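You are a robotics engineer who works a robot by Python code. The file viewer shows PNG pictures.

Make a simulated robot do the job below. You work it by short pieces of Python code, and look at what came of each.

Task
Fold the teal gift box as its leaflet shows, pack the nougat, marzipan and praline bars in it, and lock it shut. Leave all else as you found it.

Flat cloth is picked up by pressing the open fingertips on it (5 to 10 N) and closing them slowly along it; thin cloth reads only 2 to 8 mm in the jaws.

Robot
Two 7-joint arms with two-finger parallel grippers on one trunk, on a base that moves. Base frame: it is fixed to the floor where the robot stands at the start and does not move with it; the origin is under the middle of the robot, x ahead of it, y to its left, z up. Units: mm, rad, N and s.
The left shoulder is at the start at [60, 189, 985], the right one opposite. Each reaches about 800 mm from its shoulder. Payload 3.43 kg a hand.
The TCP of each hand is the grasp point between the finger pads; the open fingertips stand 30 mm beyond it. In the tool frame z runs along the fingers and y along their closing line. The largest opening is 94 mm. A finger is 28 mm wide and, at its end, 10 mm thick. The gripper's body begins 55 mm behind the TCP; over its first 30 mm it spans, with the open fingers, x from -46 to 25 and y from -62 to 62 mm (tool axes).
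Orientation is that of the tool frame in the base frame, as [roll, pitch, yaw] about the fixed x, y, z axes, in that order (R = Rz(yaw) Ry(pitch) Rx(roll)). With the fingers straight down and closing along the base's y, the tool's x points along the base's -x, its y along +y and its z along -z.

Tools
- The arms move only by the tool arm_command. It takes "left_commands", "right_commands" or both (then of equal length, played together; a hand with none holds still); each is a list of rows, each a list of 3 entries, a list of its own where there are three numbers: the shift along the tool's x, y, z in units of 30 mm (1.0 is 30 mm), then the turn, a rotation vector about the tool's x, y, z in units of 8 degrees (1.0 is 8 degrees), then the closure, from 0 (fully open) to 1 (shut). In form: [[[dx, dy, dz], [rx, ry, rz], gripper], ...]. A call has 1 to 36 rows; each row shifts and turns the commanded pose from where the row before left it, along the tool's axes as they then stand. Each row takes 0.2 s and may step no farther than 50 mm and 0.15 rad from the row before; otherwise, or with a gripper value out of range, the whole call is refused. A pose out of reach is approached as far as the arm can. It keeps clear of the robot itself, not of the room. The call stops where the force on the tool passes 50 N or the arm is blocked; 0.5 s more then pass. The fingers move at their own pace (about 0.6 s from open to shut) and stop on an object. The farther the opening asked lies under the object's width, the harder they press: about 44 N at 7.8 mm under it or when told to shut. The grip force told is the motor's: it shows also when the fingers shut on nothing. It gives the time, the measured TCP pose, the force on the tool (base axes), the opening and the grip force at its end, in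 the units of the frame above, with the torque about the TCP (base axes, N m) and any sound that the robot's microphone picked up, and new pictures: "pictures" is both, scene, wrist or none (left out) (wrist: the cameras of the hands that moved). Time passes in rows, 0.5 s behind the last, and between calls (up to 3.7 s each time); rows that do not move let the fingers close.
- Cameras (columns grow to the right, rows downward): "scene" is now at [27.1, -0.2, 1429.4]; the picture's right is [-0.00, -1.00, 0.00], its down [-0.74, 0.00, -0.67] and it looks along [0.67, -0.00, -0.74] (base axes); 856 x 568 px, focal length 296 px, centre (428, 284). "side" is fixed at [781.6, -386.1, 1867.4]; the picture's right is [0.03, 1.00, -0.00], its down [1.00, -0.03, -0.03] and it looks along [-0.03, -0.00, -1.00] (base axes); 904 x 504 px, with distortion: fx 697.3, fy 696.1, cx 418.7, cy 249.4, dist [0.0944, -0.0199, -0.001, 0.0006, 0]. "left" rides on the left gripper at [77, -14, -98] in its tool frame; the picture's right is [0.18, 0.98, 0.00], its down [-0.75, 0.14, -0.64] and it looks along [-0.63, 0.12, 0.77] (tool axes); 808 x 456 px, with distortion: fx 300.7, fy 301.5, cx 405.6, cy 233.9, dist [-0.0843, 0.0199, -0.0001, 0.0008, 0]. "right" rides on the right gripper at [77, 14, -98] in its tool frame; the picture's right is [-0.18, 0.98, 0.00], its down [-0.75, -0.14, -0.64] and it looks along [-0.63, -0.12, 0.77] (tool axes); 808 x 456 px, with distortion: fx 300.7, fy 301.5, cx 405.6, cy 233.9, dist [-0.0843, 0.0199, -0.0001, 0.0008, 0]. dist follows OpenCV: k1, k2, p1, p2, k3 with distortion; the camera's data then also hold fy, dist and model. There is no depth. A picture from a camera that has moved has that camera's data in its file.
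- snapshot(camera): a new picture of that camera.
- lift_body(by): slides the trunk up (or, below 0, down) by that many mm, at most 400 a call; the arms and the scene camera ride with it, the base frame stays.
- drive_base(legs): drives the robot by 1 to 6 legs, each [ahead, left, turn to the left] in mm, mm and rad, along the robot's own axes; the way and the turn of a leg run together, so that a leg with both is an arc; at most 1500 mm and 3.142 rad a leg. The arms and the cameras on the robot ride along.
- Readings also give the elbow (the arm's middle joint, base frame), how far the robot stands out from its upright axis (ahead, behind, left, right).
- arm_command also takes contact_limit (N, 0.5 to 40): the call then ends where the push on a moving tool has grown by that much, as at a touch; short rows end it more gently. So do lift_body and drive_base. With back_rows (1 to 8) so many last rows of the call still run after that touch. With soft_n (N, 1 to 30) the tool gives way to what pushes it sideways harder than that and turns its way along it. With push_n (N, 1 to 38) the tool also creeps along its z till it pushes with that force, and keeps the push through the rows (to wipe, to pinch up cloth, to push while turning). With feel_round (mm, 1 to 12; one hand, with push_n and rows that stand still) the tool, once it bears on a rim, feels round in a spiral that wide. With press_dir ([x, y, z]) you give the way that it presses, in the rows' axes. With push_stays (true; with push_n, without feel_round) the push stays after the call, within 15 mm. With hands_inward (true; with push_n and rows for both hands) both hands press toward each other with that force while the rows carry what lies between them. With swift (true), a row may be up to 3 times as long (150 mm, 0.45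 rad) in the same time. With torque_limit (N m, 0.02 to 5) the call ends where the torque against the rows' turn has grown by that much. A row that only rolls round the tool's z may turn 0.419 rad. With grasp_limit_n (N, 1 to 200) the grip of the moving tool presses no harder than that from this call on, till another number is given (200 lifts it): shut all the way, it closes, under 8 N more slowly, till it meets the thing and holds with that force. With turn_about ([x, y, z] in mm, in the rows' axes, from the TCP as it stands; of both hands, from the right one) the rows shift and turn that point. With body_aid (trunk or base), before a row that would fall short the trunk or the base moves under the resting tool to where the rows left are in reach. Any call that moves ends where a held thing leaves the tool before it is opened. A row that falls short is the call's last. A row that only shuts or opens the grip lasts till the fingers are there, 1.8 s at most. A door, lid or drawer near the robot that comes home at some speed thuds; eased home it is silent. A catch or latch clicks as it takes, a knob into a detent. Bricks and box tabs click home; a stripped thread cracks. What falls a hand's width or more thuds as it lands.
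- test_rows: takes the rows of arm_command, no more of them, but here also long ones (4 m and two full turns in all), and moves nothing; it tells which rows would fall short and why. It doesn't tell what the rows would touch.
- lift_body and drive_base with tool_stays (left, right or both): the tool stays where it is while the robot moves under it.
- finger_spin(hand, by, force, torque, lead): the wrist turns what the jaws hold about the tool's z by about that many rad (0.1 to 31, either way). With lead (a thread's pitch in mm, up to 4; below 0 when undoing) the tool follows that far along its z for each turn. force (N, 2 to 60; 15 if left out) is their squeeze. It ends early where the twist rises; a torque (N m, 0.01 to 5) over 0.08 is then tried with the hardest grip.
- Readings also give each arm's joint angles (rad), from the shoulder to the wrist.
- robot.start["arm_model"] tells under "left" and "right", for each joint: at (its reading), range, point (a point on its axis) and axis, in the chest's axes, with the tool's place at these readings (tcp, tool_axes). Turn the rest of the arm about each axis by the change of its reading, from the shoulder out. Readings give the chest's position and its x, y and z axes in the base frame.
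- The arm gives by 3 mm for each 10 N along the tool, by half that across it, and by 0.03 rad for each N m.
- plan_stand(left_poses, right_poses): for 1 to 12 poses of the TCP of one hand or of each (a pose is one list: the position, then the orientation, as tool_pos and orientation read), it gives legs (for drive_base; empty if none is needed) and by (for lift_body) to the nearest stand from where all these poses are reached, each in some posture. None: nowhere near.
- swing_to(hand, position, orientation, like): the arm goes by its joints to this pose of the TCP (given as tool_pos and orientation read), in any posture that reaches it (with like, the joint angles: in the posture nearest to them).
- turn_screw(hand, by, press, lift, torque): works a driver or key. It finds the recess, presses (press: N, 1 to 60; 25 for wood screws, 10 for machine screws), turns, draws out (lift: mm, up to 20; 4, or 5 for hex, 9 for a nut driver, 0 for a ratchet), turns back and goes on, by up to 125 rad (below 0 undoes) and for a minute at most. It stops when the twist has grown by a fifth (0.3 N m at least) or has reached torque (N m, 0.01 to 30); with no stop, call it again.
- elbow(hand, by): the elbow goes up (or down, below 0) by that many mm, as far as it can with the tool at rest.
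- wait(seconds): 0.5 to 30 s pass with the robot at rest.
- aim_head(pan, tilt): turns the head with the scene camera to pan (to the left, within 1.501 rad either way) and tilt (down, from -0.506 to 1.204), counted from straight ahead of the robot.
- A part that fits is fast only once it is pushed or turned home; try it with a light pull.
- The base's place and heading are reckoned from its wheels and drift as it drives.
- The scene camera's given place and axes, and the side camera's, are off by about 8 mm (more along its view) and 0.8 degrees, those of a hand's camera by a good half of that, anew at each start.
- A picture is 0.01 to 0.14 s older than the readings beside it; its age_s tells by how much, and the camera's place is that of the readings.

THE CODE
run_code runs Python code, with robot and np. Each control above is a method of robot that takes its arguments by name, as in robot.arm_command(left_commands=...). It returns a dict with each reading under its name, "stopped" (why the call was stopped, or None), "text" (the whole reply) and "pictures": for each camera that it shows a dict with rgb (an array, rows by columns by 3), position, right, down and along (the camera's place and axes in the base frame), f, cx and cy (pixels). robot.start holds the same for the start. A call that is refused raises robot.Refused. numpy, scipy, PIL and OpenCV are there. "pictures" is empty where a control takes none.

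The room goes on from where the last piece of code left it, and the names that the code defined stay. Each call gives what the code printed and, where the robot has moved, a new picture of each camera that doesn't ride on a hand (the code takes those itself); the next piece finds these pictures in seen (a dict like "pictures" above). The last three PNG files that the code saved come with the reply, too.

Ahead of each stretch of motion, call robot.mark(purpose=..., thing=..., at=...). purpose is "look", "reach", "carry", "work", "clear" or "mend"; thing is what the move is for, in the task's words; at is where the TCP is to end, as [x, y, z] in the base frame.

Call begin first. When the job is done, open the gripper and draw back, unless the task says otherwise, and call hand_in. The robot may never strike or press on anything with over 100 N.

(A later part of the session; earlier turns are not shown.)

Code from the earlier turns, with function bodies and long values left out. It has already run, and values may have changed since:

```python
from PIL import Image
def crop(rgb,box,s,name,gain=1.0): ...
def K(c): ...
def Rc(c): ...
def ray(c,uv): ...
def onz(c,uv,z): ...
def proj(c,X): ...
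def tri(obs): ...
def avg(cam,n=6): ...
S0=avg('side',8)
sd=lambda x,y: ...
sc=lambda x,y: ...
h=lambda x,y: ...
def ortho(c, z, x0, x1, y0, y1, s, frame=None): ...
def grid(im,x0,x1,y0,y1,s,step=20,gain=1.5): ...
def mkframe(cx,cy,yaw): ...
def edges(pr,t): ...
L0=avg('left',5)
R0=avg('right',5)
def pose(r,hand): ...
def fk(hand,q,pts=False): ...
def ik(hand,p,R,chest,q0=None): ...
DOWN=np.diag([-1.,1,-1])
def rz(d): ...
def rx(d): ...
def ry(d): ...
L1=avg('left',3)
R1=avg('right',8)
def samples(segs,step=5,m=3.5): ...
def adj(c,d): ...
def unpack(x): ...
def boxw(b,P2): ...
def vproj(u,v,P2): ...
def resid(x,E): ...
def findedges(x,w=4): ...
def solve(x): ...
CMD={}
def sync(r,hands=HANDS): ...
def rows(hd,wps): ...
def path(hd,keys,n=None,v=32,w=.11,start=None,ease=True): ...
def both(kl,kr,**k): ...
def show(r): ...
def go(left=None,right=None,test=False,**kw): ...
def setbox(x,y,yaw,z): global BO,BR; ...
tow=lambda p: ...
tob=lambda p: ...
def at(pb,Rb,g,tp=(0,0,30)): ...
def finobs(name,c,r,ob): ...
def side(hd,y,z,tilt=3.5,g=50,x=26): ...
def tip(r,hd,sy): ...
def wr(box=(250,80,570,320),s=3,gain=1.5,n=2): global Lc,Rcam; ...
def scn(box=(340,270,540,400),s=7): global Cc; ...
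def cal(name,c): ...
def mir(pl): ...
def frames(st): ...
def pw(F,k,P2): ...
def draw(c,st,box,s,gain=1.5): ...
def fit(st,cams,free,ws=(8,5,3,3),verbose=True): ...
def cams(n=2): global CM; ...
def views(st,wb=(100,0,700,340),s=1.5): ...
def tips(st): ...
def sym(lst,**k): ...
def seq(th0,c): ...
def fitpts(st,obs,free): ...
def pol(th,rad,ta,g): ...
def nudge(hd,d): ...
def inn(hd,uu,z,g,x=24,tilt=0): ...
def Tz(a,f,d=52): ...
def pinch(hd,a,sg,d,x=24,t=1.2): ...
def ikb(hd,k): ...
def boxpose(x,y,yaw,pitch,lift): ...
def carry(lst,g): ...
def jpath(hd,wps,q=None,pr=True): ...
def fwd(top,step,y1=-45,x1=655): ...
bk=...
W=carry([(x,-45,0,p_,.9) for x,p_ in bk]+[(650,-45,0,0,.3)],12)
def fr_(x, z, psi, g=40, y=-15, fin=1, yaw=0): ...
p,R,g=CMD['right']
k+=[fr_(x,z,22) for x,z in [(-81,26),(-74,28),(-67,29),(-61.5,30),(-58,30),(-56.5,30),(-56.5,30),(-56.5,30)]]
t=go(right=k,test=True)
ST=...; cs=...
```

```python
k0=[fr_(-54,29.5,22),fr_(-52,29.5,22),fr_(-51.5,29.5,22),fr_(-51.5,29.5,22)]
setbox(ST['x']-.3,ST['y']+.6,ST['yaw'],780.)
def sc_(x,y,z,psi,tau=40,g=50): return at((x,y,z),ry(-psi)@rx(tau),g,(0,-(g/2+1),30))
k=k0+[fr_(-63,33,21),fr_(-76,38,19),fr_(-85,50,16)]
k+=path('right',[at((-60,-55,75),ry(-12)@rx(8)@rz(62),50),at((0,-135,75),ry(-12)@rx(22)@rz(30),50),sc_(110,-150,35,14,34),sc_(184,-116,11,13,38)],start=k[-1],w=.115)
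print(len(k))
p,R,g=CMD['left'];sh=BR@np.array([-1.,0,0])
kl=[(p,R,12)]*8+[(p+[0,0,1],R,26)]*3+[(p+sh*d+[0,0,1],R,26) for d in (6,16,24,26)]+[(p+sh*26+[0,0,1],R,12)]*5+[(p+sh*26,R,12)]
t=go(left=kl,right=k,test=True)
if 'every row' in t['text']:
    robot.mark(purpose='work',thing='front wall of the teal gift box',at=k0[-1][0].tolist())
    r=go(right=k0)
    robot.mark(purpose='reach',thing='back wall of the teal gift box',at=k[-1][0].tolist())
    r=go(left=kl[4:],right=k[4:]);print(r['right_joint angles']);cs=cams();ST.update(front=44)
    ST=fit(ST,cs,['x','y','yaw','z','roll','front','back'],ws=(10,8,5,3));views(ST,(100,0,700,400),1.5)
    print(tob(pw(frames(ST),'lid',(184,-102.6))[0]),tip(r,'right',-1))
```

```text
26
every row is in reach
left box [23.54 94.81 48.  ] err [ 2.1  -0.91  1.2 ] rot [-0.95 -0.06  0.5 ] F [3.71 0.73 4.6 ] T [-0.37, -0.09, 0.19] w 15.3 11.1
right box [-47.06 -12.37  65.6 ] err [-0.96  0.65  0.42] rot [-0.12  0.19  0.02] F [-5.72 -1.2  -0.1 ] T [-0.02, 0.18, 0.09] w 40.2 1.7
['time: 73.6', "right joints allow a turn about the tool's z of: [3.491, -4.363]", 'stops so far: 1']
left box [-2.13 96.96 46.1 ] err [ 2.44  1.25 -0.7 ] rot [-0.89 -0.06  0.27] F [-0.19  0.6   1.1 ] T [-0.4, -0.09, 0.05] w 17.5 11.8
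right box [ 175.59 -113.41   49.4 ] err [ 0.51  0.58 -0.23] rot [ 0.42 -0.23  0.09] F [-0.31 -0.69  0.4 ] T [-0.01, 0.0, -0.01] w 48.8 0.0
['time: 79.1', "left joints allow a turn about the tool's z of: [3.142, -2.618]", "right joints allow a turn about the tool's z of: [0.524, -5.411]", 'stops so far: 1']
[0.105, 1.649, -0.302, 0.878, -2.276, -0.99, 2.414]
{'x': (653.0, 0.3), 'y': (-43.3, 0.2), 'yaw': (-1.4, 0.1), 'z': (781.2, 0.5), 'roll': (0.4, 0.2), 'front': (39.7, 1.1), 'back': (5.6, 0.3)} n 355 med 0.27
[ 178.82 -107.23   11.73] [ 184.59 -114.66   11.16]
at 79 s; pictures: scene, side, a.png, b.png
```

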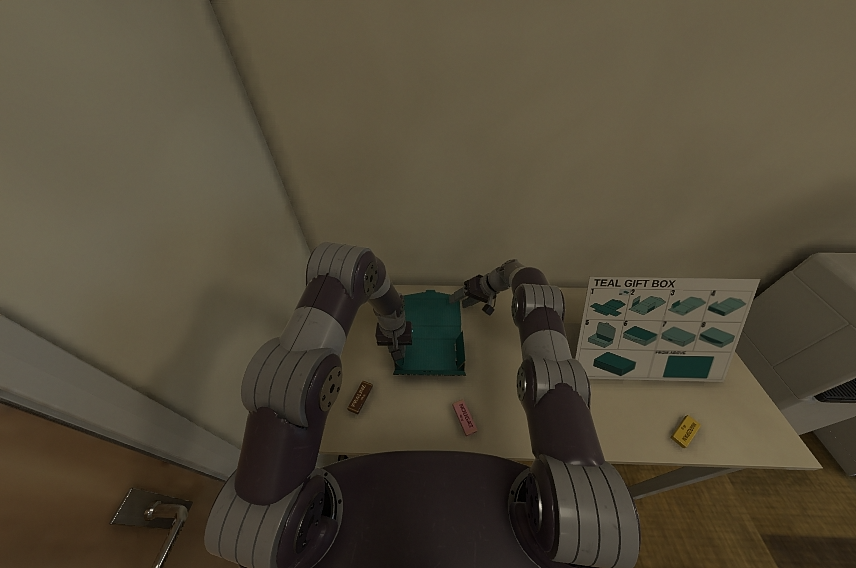

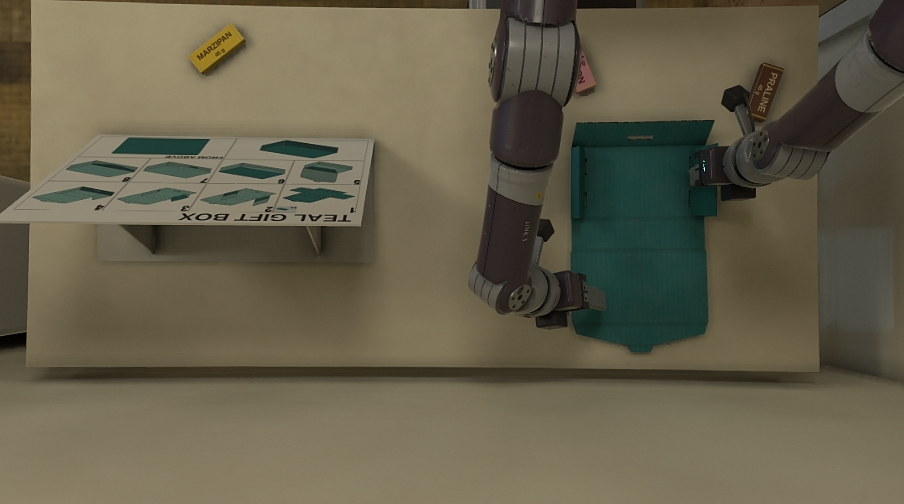

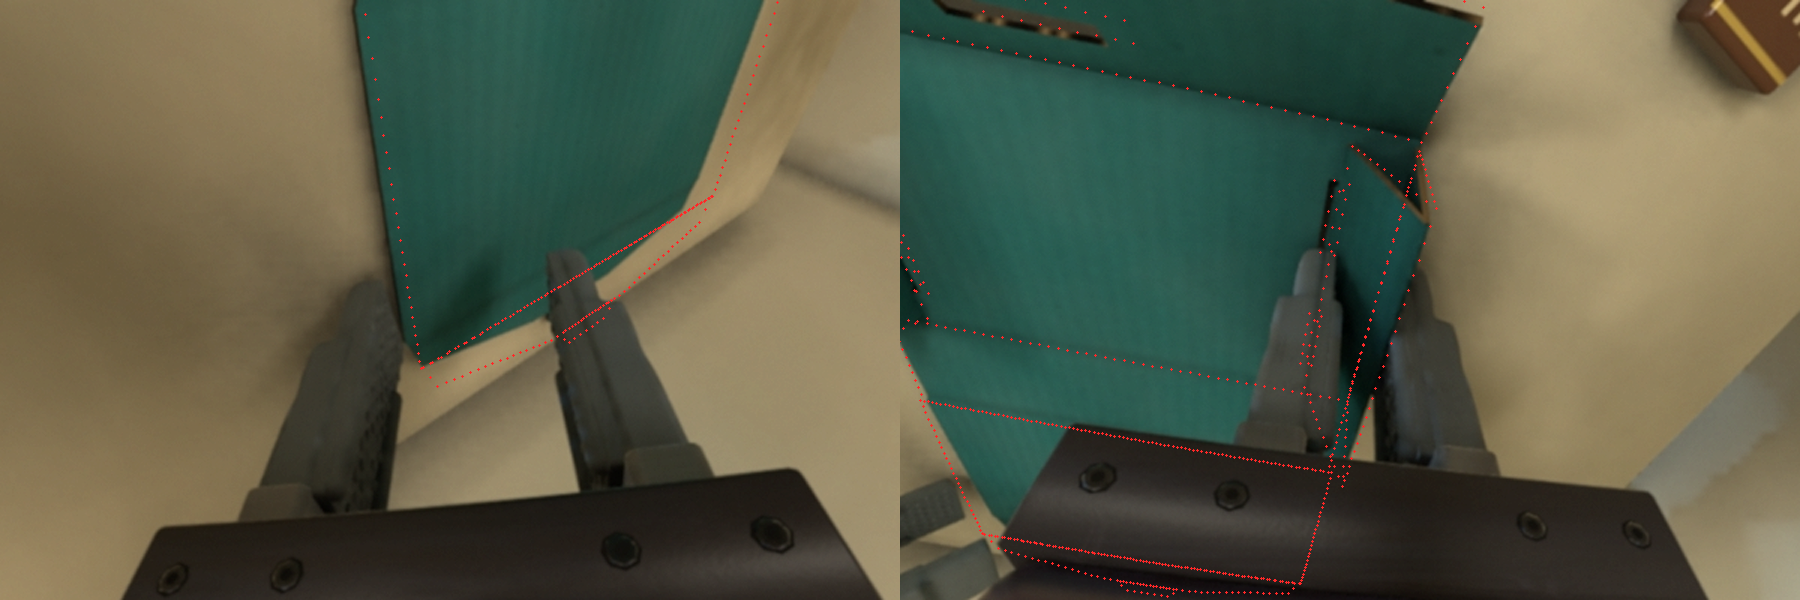

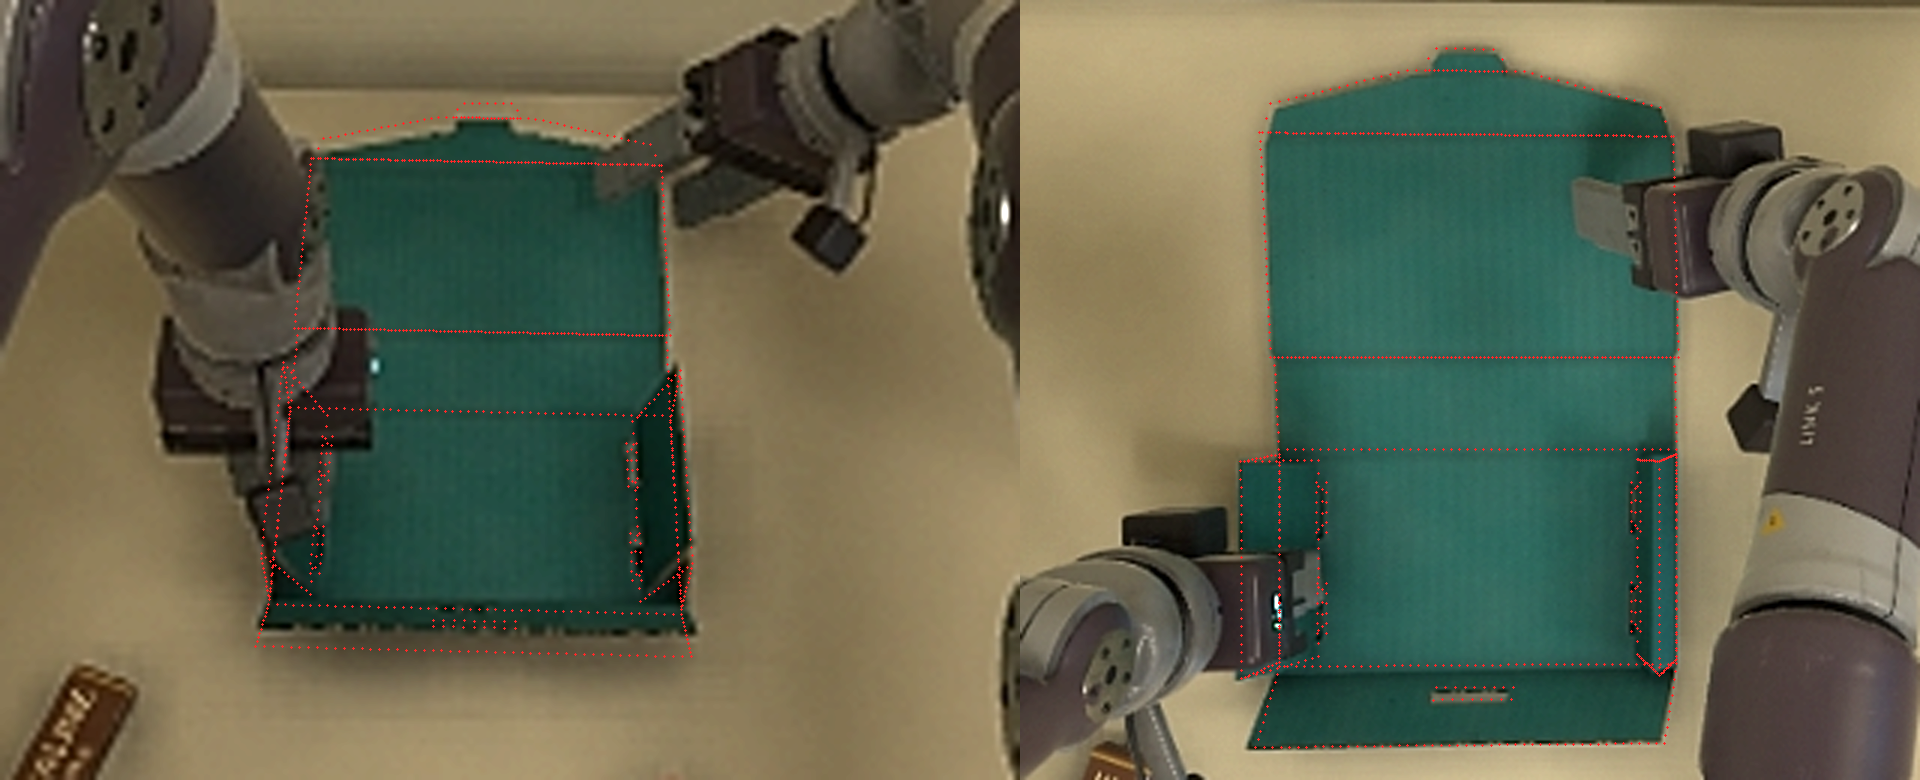

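```python
ST.update(pitch=5,z=786,back=6,front=44,roll=0,yaw=-1)
ST=fit(ST,cs,['x','y','yaw','z','roll','pitch','front','back'],ws=(16,10,8,5,3));views(ST,(100,0,700,400),1.5)
F=frames(ST);print([tob(pw(F,k_,p_)[0]) for k_,p_ in (('base',(56,100)),('base',(56,-100)),('base',(-56,100)),('lid',(218,-102)))])
```

```text
{'x': (652.0, 0.2), 'y': (-44.3, 0.2), 'yaw': (-0.9, 0.1), 'z': (785.2, 0.5), 'roll': (0.0, 0.1), 'pitch': (4.2, 0.6), 'front': (41.8, 0.7), 'back': (5.7, 0.6)} n 517 med 0.3
[array([ 57.99, 100.16,   1.13]), array([ 51.18, -99.73,   1.09]), array([-53.64, 103.96,   9.4 ]), array([ 213.  , -107.24,    3.37])]
at 79 s; pictures: a.png, b.png
```

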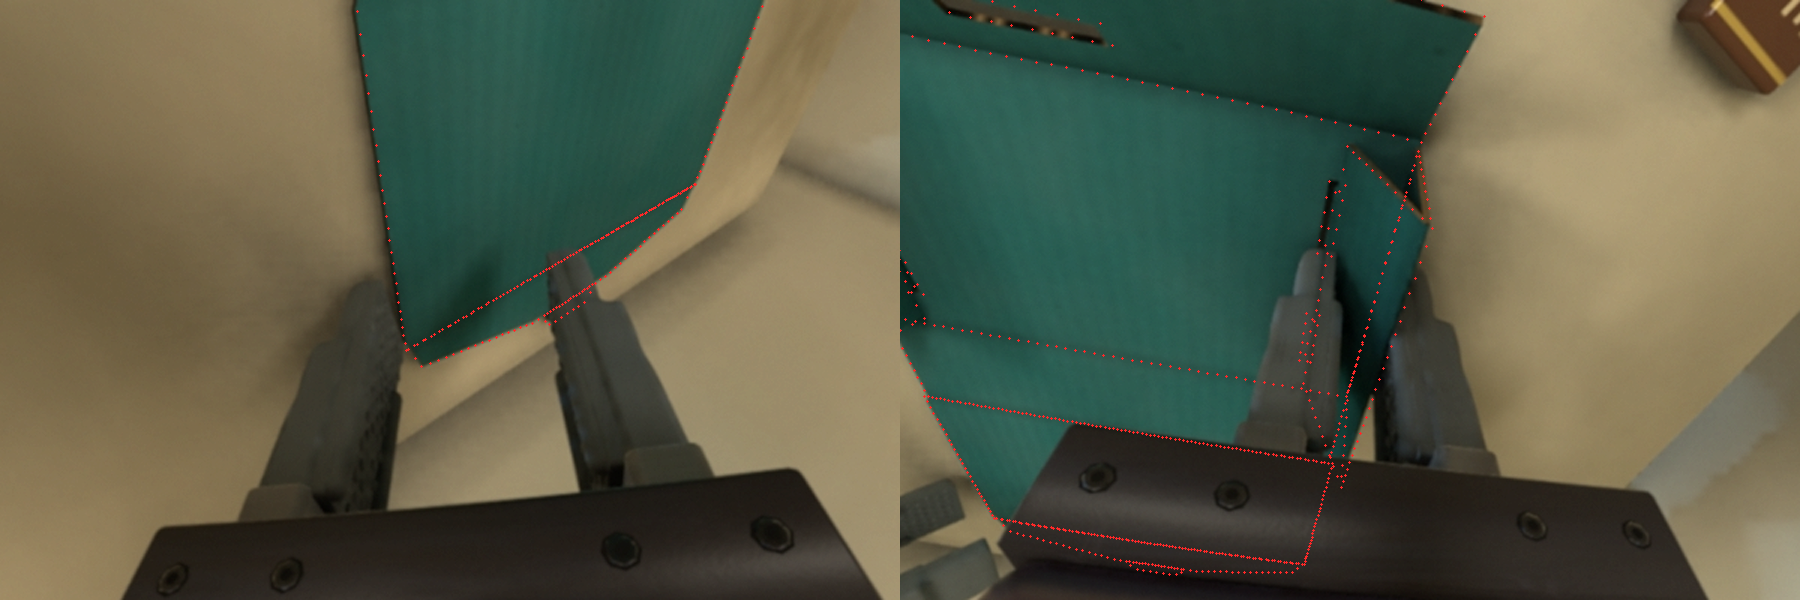

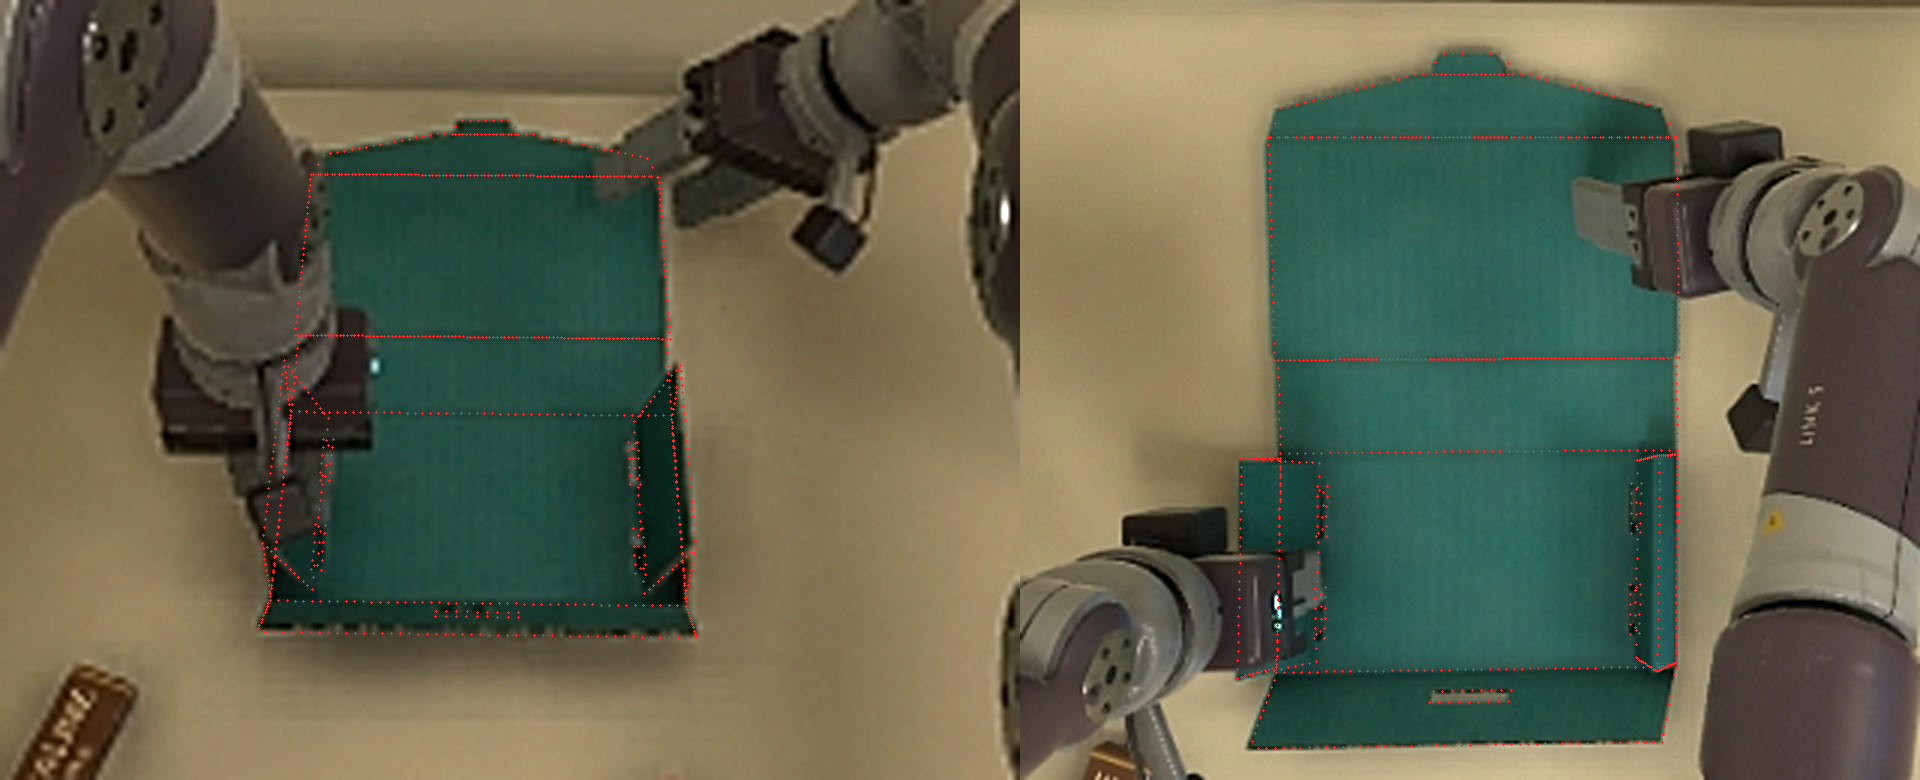

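```python
setbox(ST['x'],ST['y'],ST['yaw'],780.)
p,R,g=CMD['left'];piv=tow((56,0,1));kl=[]
for a,dz in ((1,0),(2.6,0),(4,.3),(4.7,.8),(4.7,.8),(4.7,.8)):
    Q=BR@ry(-a)@BR.T;kl.append((piv+Q@(p-piv)-[0,0,dz],Q@R,12))
kr=path('right',[sc_(184,-108,7.3,8,35)],n=4)
t=go(left=kl,right=kr,test=True)
if 'every row' in t['text']:
    robot.mark(purpose='mend',thing='teal gift box',at=kl[-1][0].tolist())
    r=go(left=kl,right=kr);cs=cams();ST.update(pitch=0,z=781.2)
    ST=fit(ST,cs,['x','y','yaw','z','roll','pitch','front','back'],ws=(10,8,5,3));views(ST,(100,0,700,400),1.5)
    print(tob(pw(frames(ST),'lid',(184,-102.6))[0]),tip(r,'right',-1))
```

```text
every row is in reach
left box [-9.69 92.77 43.  ] err [ 0.37 -0.66  2.28] rot [-0.77  0.35  0.02] F [-0.   0.3  6.8] T [-0.44, 0.11, 0.04] w 17.6 12.0
right box [ 179.25 -102.96   47.1 ] err [0.74 0.95 0.7 ] rot [-0.02 -0.02 -0.3 ] F [-0.01  0.6   0.4 ] T [-0.02, 0.0, -0.02] w 48.8 0.1
['time: 80.4', "left joints allow a turn about the tool's z of: [3.316, -2.618]", "right joints allow a turn about the tool's z of: [0.349, -5.585]", 'stops so far: 1']
{'x': (651.2, 0.2), 'y': (-44.5, 0.2), 'yaw': (-0.4, 0.1), 'z': (781.6, 0.4), 'roll': (0.0, 0.1), 'pitch': (1.2, 0.5), 'front': (40.7, 0.7), 'back': (7.3, 0.6)} n 478 med 0.33
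[ 183.53 -101.27   12.88] [ 184.69 -106.59    8.34]
at 80 s; pictures: scene, side, a.png, b.png
```

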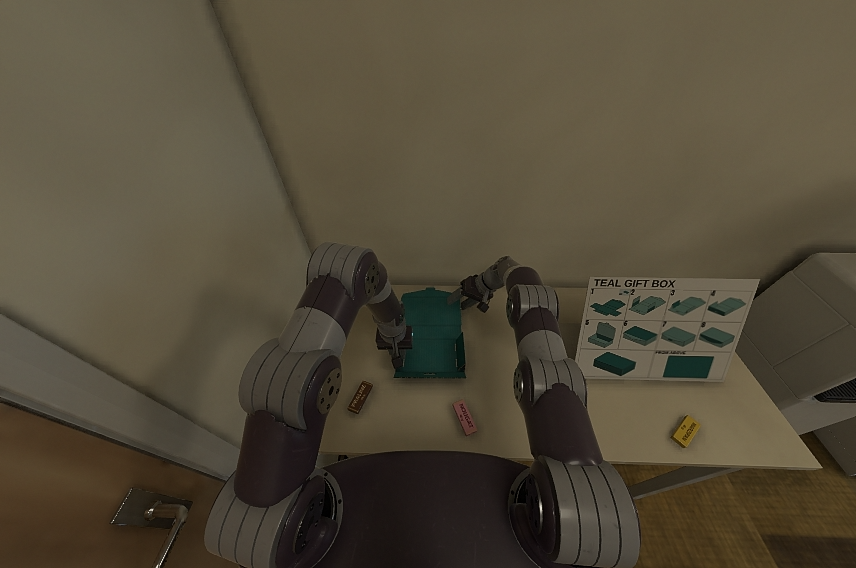

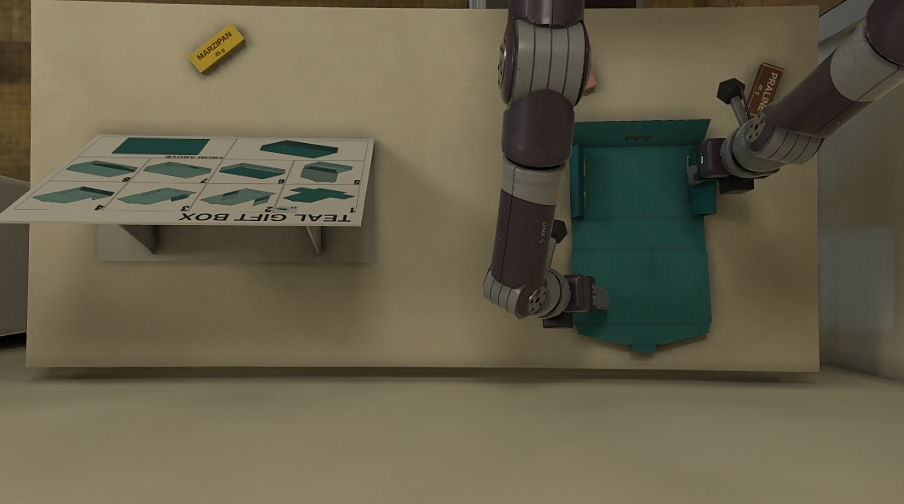

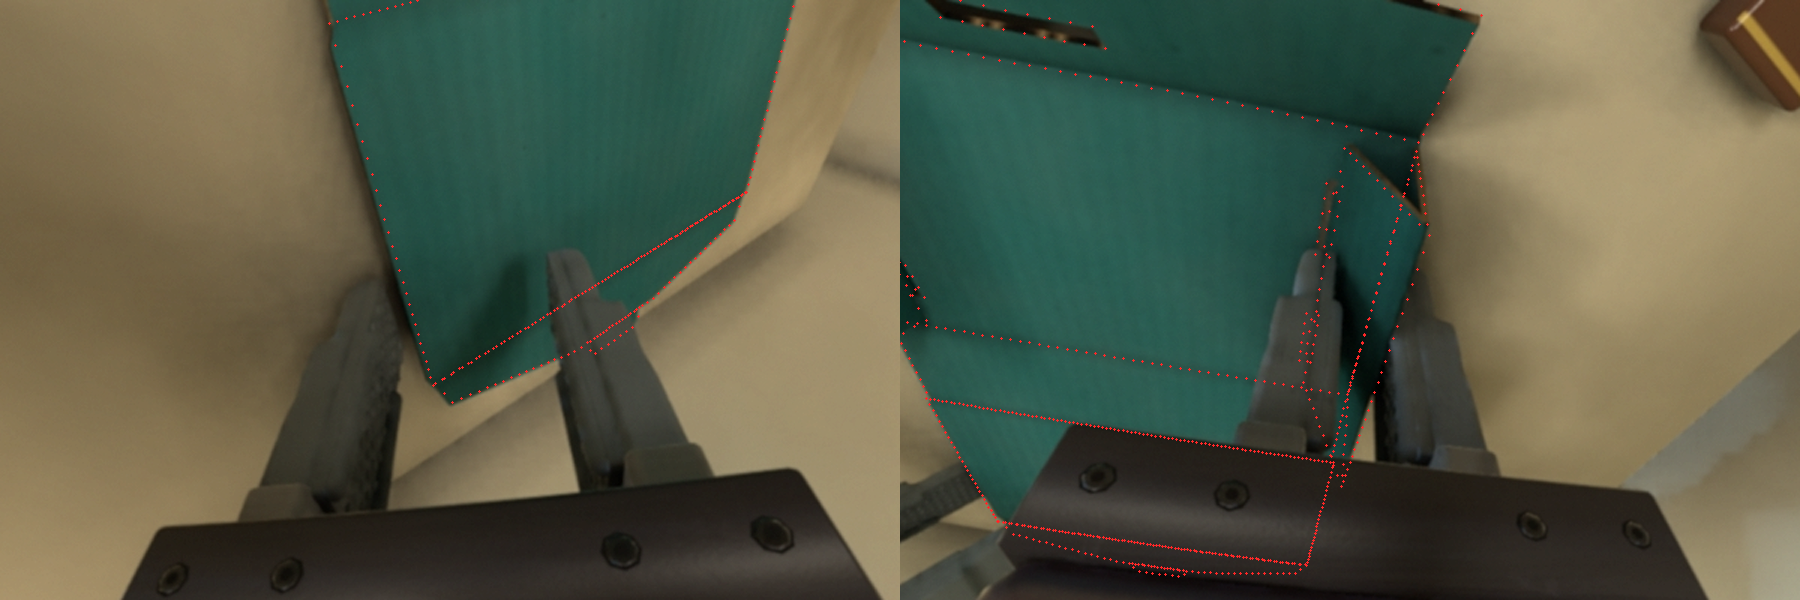

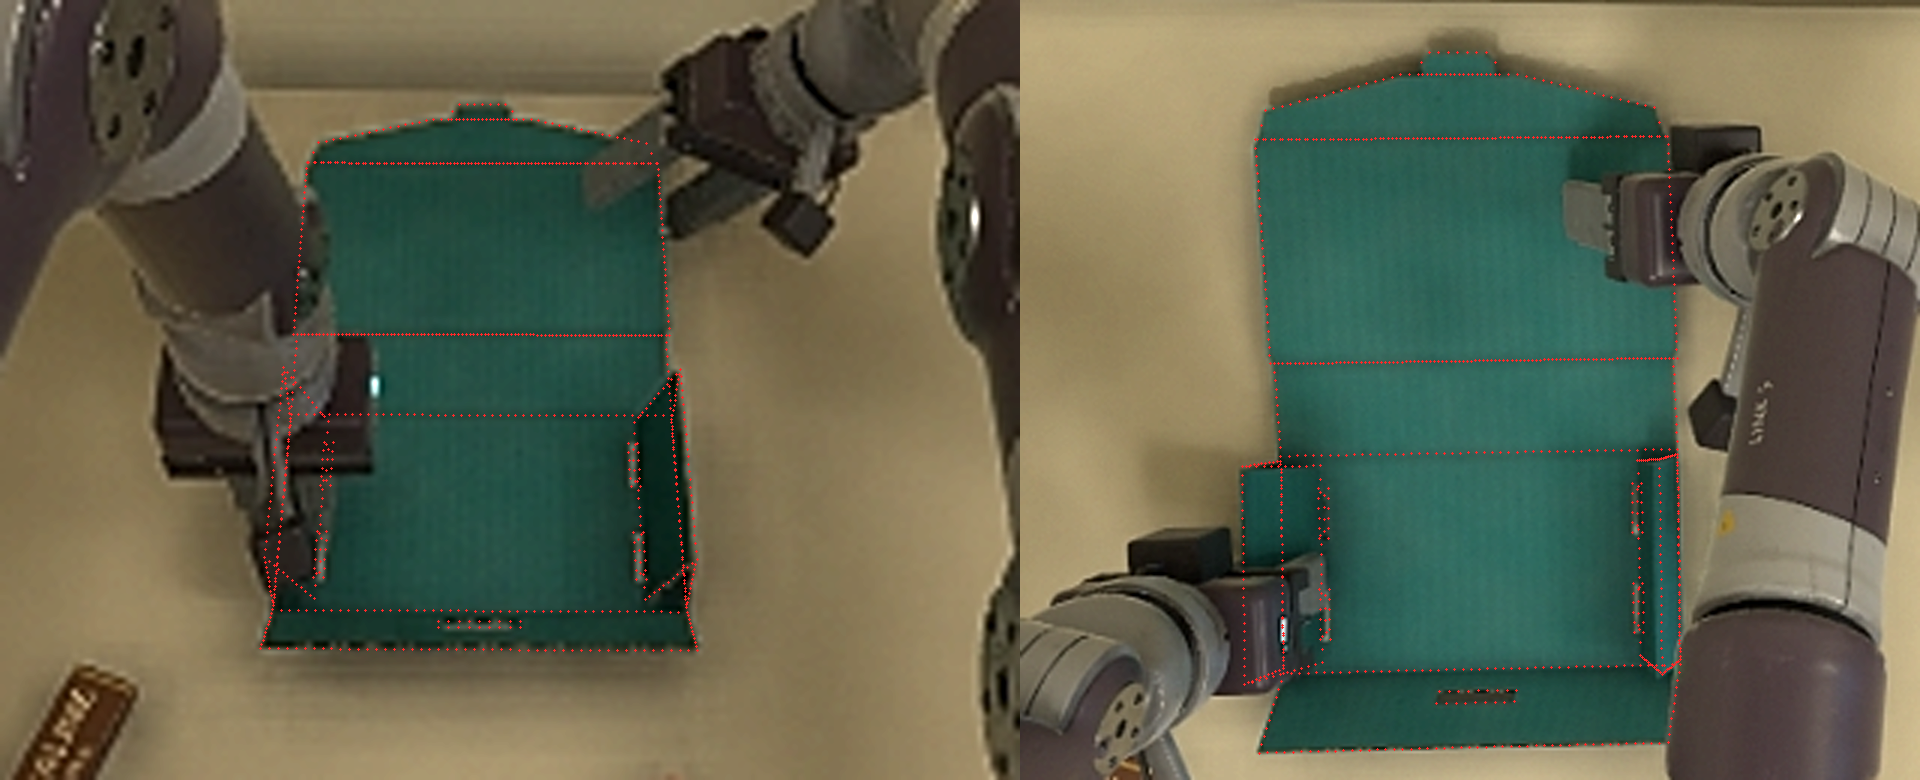

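```python
setbox(ST['x'],ST['y'],ST['yaw'],780.)
def bk_(th,rad,psi,tau,c,g=50,o=(56,1.)):
    a=np.radians(th)
    return at((o[0]+rad*np.cos(a)+1.3*np.sin(a),-102.6,o[1]+rad*np.sin(a)-1.3*np.cos(a)),ry(-psi)@rx(tau),g,(14,-(g/2+1),30-c))
k=[sc_(184,-105,6,8,35),sc_(184,-101,6,8,35),sc_(184,-99,6.5,8,37)]
k+=[bk_(*a) for a in [(7.5,113,9,43,7),(12,112,12,50,8),(17,110,15,56,11),(24,106,19,58,16),(32,100,24,58,20),(41,93,29,58,22),(50,86,34,58,22),(59,78,38,58,22),(68,71,42,58,22),(76,65,45,58,22),(83,61,47,58,22),(89,59,48,58,22),(93,59,48,58,22),(95,59,48,58,22),(95,59,48,58,22),(95,59,48,58,22)]]
t=go(right=k,test=True)
if 'every row' in t['text']:
    robot.mark(purpose='work',thing='back wall of the teal gift box',at=k[-1][0].tolist())
    r=go(right=k);print(r['right_joint angles']);cs=cams();ST.update(back=90,lid=3,pitch=0)
    ST=fit(ST,cs,['x','y','yaw','z','front','back','lid'],ws=(10,8,5,3));views(ST,(100,0,700,400),1.5)
```

```text
every row is in reach
left box [-8.67 92.88 43.  ] err [-0.14 -0.87  2.28] rot [-0.83  0.35 -0.15] F [-0.22  2.8   6.1 ] T [-0.33, 0.28, -0.26] w 17.6 12.5
right box [ 43.41 -96.42  89.4 ] err [ 1.43 -0.81  1.52] rot [-0.03 -0.19 -0.42] F [ 2.72 -2.88  3.2 ] T [-0.08, -0.18, 0.06] w 49.2 1.7
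['time: 84.3', "right joints allow a turn about the tool's z of: [2.094, -3.84]", 'stops so far: 1']
[0.234, 1.22, 0.037, 1.765, -1.4, -1.185, 0.771]
{'x': (650.0, 0.3), 'y': (-45.5, 0.2), 'yaw': (-1.4, 0.1), 'z': (783.3, 0.3), 'front': (41.1, 0.9), 'back': (90.8, 0.7), 'lid': (2.6, 0.8)} n 281 med 0.24
at 84 s; pictures: scene, side, a.png, b.png
```

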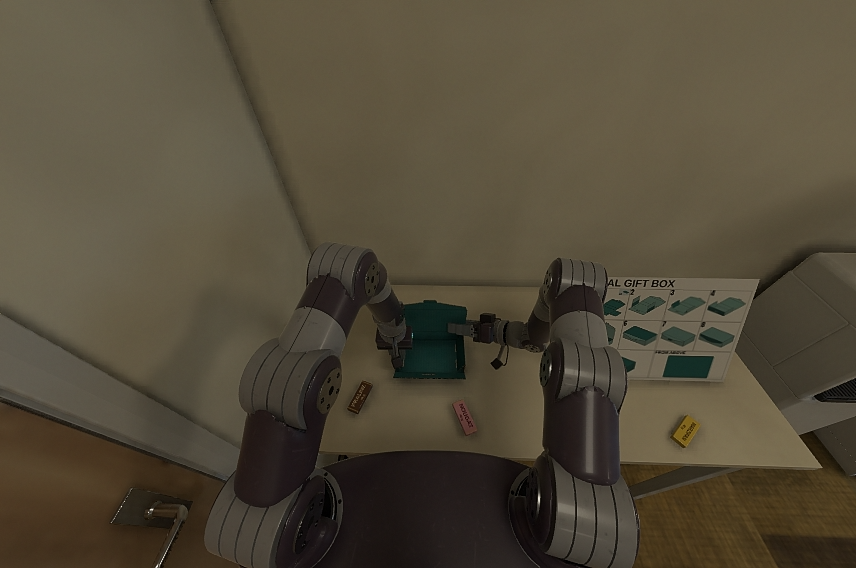

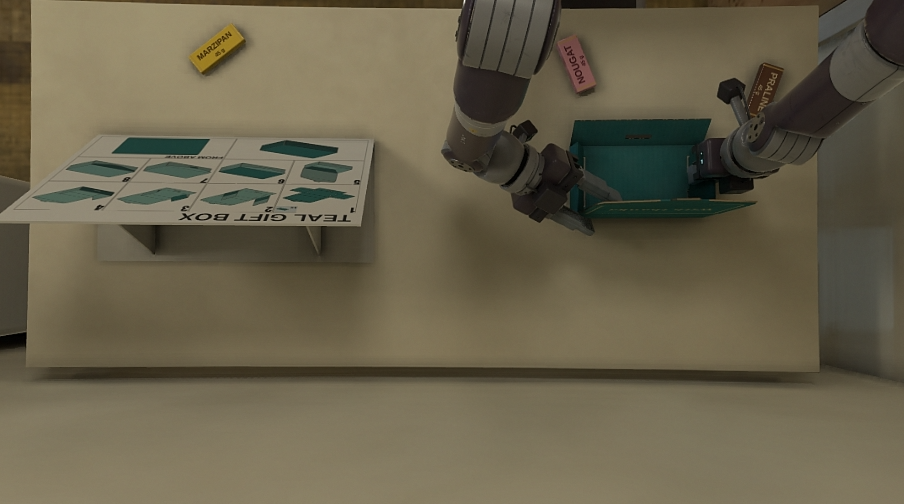

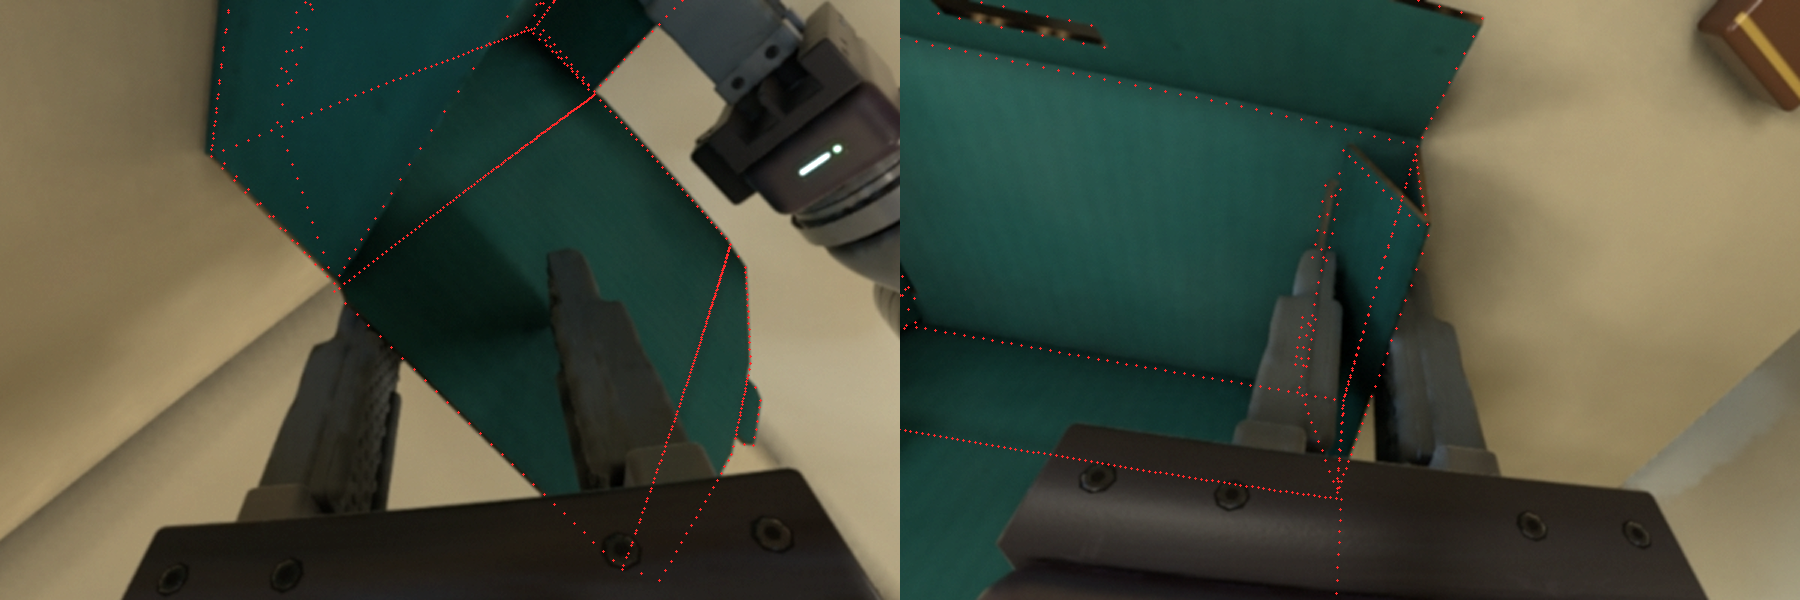

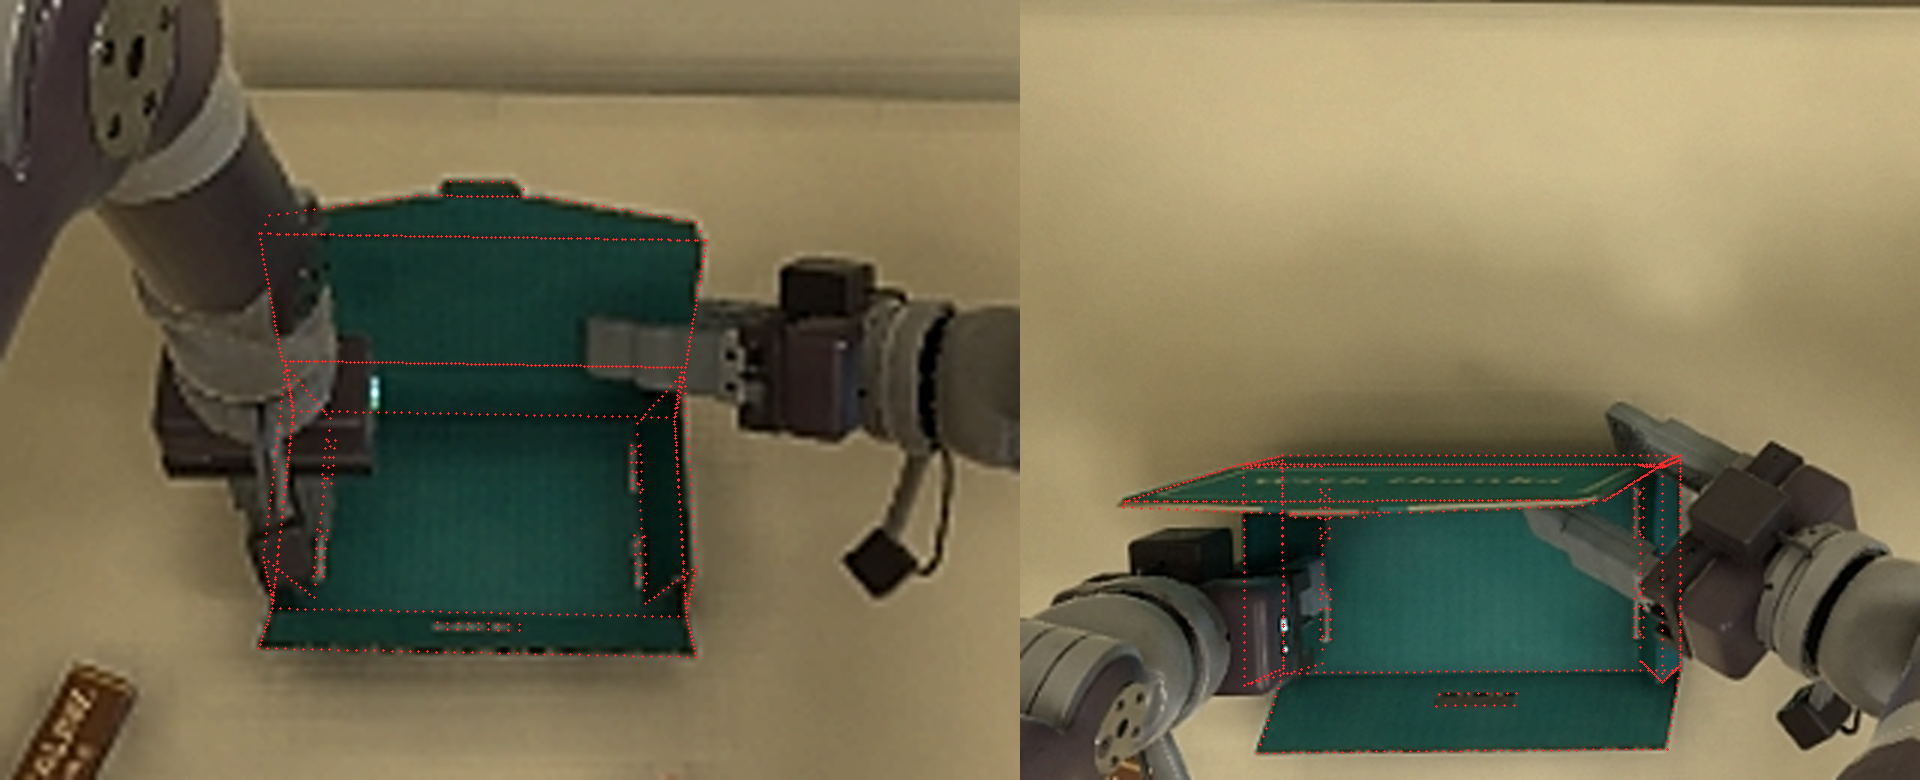

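```python
Sc=cal('side',S0);l1=cal('left',L1);r1c=cal('right',R1);l0=cal('left',L0);r0=cal('right',R0)
print('nougat top corners',tri([(r1c,h(940,237)),(l0,h(238,378)),(r0,h(895,548))]),tri([(r1c,h(835,27)),(l0,h(101,218)),(r0,h(821,455))]))
print('praline',tri([(l1,h(874,240)),(l0,h(739,524)),(r0,h(1335,551))]))
ims=[]
for (x,y) in ((525,140),(469,-137),(432,-683)):
    ims.append(grid(ortho(Sc,802,x-60,x+60,y-60,y+60,5),x-60,x+60,y-60,y+60,5,10))
Image.fromarray(np.hstack(ims)).save('a.png')
ims=[]
for c,(x,y) in ((l1,(525,140)),(r1c,(469,-137)),(CM['scene'],(432,-683))):
    ims.append(grid(ortho(c,802,x-60,x+60,y-60,y+60,5),x-60,x+60,y-60,y+60,5,10))
Image.fromarray(np.hstack(ims)).save('b.png')
```

```text
nougat top corners (array([ 511.89, -132.03,  791.36]), [array([1.1, 1. ]), array([ 0. , -1.3]), array([-0.5,  0.5])]) (array([ 433.66, -163.34,  791.08]), [array([1.2, 2. ]), array([-1.4, -1.4]), array([-0.2, -0.2])])
praline (array([565.21, 146.13, 790.9 ]), [array([-1. ,  0.7]), array([ 0.2, -0.7]), array([0.7, 0.2])])
at 84 s; pictures: a.png, b.png
```

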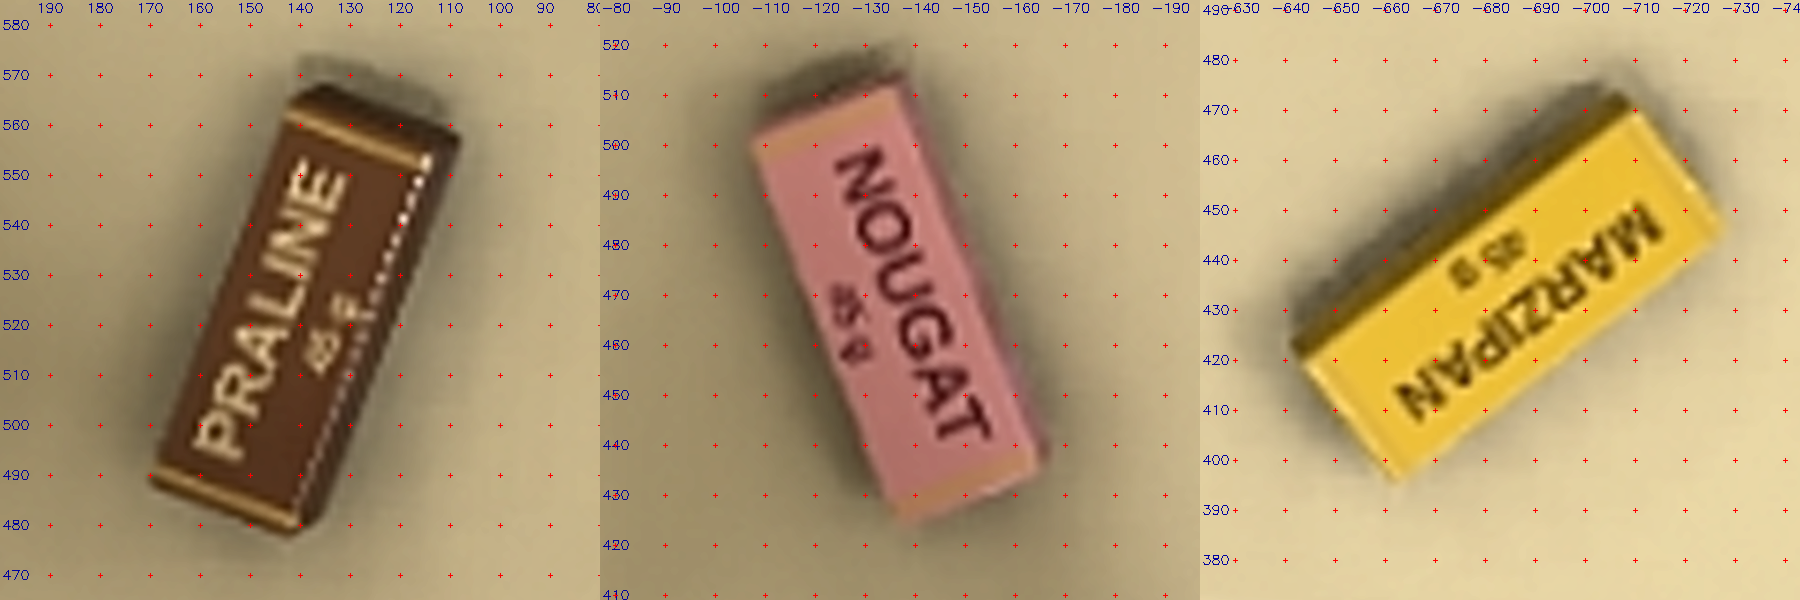

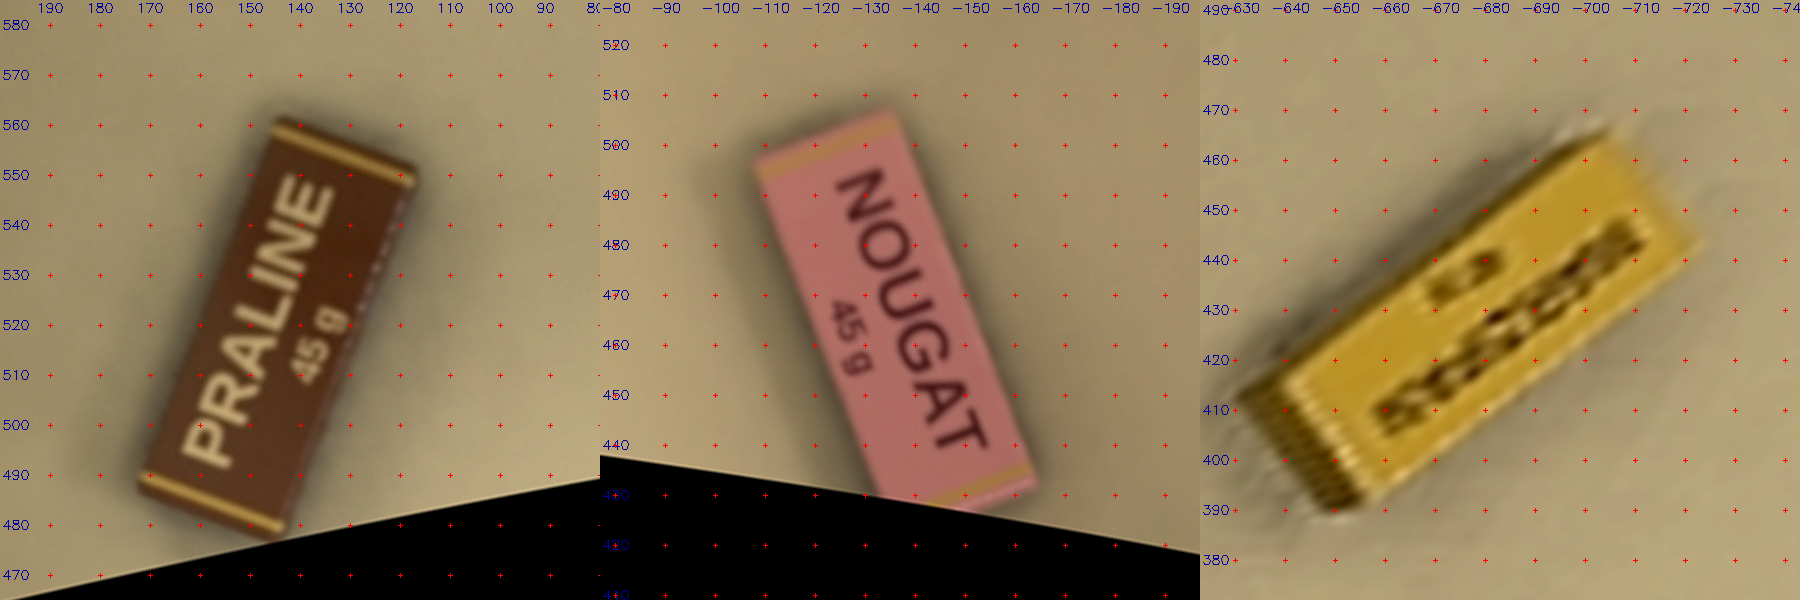

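```python
BAR=dict(praline=(520,145.6,-19.8),nougat=(466.2,-134.7,20.4),marzipan=(430.2,-687.5,-53))
def wp(x,y,z,yaw,g): return (np.array([x,y,780+30+z],float),rz(yaw)@DOWN,g)
def bar(n,z,g): return wp(BAR[n][0],BAR[n][1],z,BAR[n][2],g)
k0=[bk_(*a) for a in [(88,59,48,58,21),(74,60,46,57,17),(58,61,43,55,11),(44,62,40,53,2),(40,63,37,50,-12)]]
k1=path('right',[sc_(75,-165,55,30,40),at((-60,-160,75),rz(8)@ry(-12)@rx(16),54),bar('nougat',50,56),bar('nougat',28,56)],start=k0[-1])
p,R,g=CMD['left']
l0_=[(p+[0,0,1.5],R,30),(p+[0,0,6],R,40),(p+[0,0,26],R,46)]
l1_=path('left',[at((-15,100,66),np.eye(3),56),bar('praline',60,56),bar('praline',28,56)],start=l0_[-1],n=len(k1)-3)
t=go(left=[CMD['left']]*5+l0_+l1_,right=k0+k1,test=True)
if 'every row' in t['text']:
    robot.mark(purpose='clear',thing='back wall of the teal gift box',at=k0[-1][0].tolist())
    r=go(right=k0)
    robot.mark(purpose='reach',thing='nougat bar',at=k1[-1][0].tolist())
    r=go(left=l0_+l1_,right=k1);print(r['right_joint angles'],r['left_joint angles']);cs=cams();ST.update(back=35,lid=-1,z=781.2)
    ST=fit(ST,cs,['x','y','yaw','z','front','back','lid'],ws=(24,16,10,8,5,3));views(ST,(100,0,700,400),1.5)
    ims=[grid(ortho(CM[c],795,x-60,x+60,y-60,y+60,5),x-60,x+60,y-60,y+60,5,10) for c,(x,y) in (('left',(520,146)),('right',(466,-135)))]
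    Image.fromarray(np.hstack(ims)).save('a.png')
```

```text
every row is in reach
left box [-9.48 93.88 42.6 ] err [-0.94  0.12  1.88] rot [-0.66  0.4  -0.14] F [-0.81  1.29  6.3 ] T [-0.37, 0.21, -0.11] w 17.6 12.3
right box [  88.58 -118.56   86.7 ] err [ 0.54 -0.5   0.31] rot [ 0.36 -0.07 -0.29] F [ 0.4  0.  -0.4] T [-0.02, 0.0, -0.01] w 48.4 0.2
['time: 85.9', "right joints allow a turn about the tool's z of: [1.745, -4.189]", 'stops so far: 1']
left box [-132.62  189.22   58.5 ] err [0.1 0.1 0.5] rot [-0.36 -0.05  0.23] F [0.69 0.71 0.  ] T [-0.02, 0.06, -0.04] w 55.4 0.0
right box [-184.55  -89.09   58.  ] err [-0.22  2.5   0.  ] rot [ 0.15 -0.13 -0.03] F [ 0.2 -0.4 -0.2] T [-0.02, -0.01, 0.03] w 54.7 0.1
['time: 89.8', "left joints allow a turn about the tool's z of: [5.411, -6.109]", "right joints allow a turn about the tool's z of: [5.76, -5.76]", 'stops so far: 1']
[-0.394, 0.286, 0.918, 1.932, -0.74, 0.002, 0.777] [-0.019, 0.496, 0.637, 1.979, 0.155, 0.028, -0.476]
{'x': (631.6, 0.6), 'y': (-18.2, 0.5), 'yaw': (1.1, 0.2), 'z': (796.5, 0.4), 'front': (63.5, 1.3), 'back': (-5.0, 2.2), 'lid': (-9.4, 2.9)} n 245 med 0.48
at 90 s; pictures: scene, side, b.png, a.png
```

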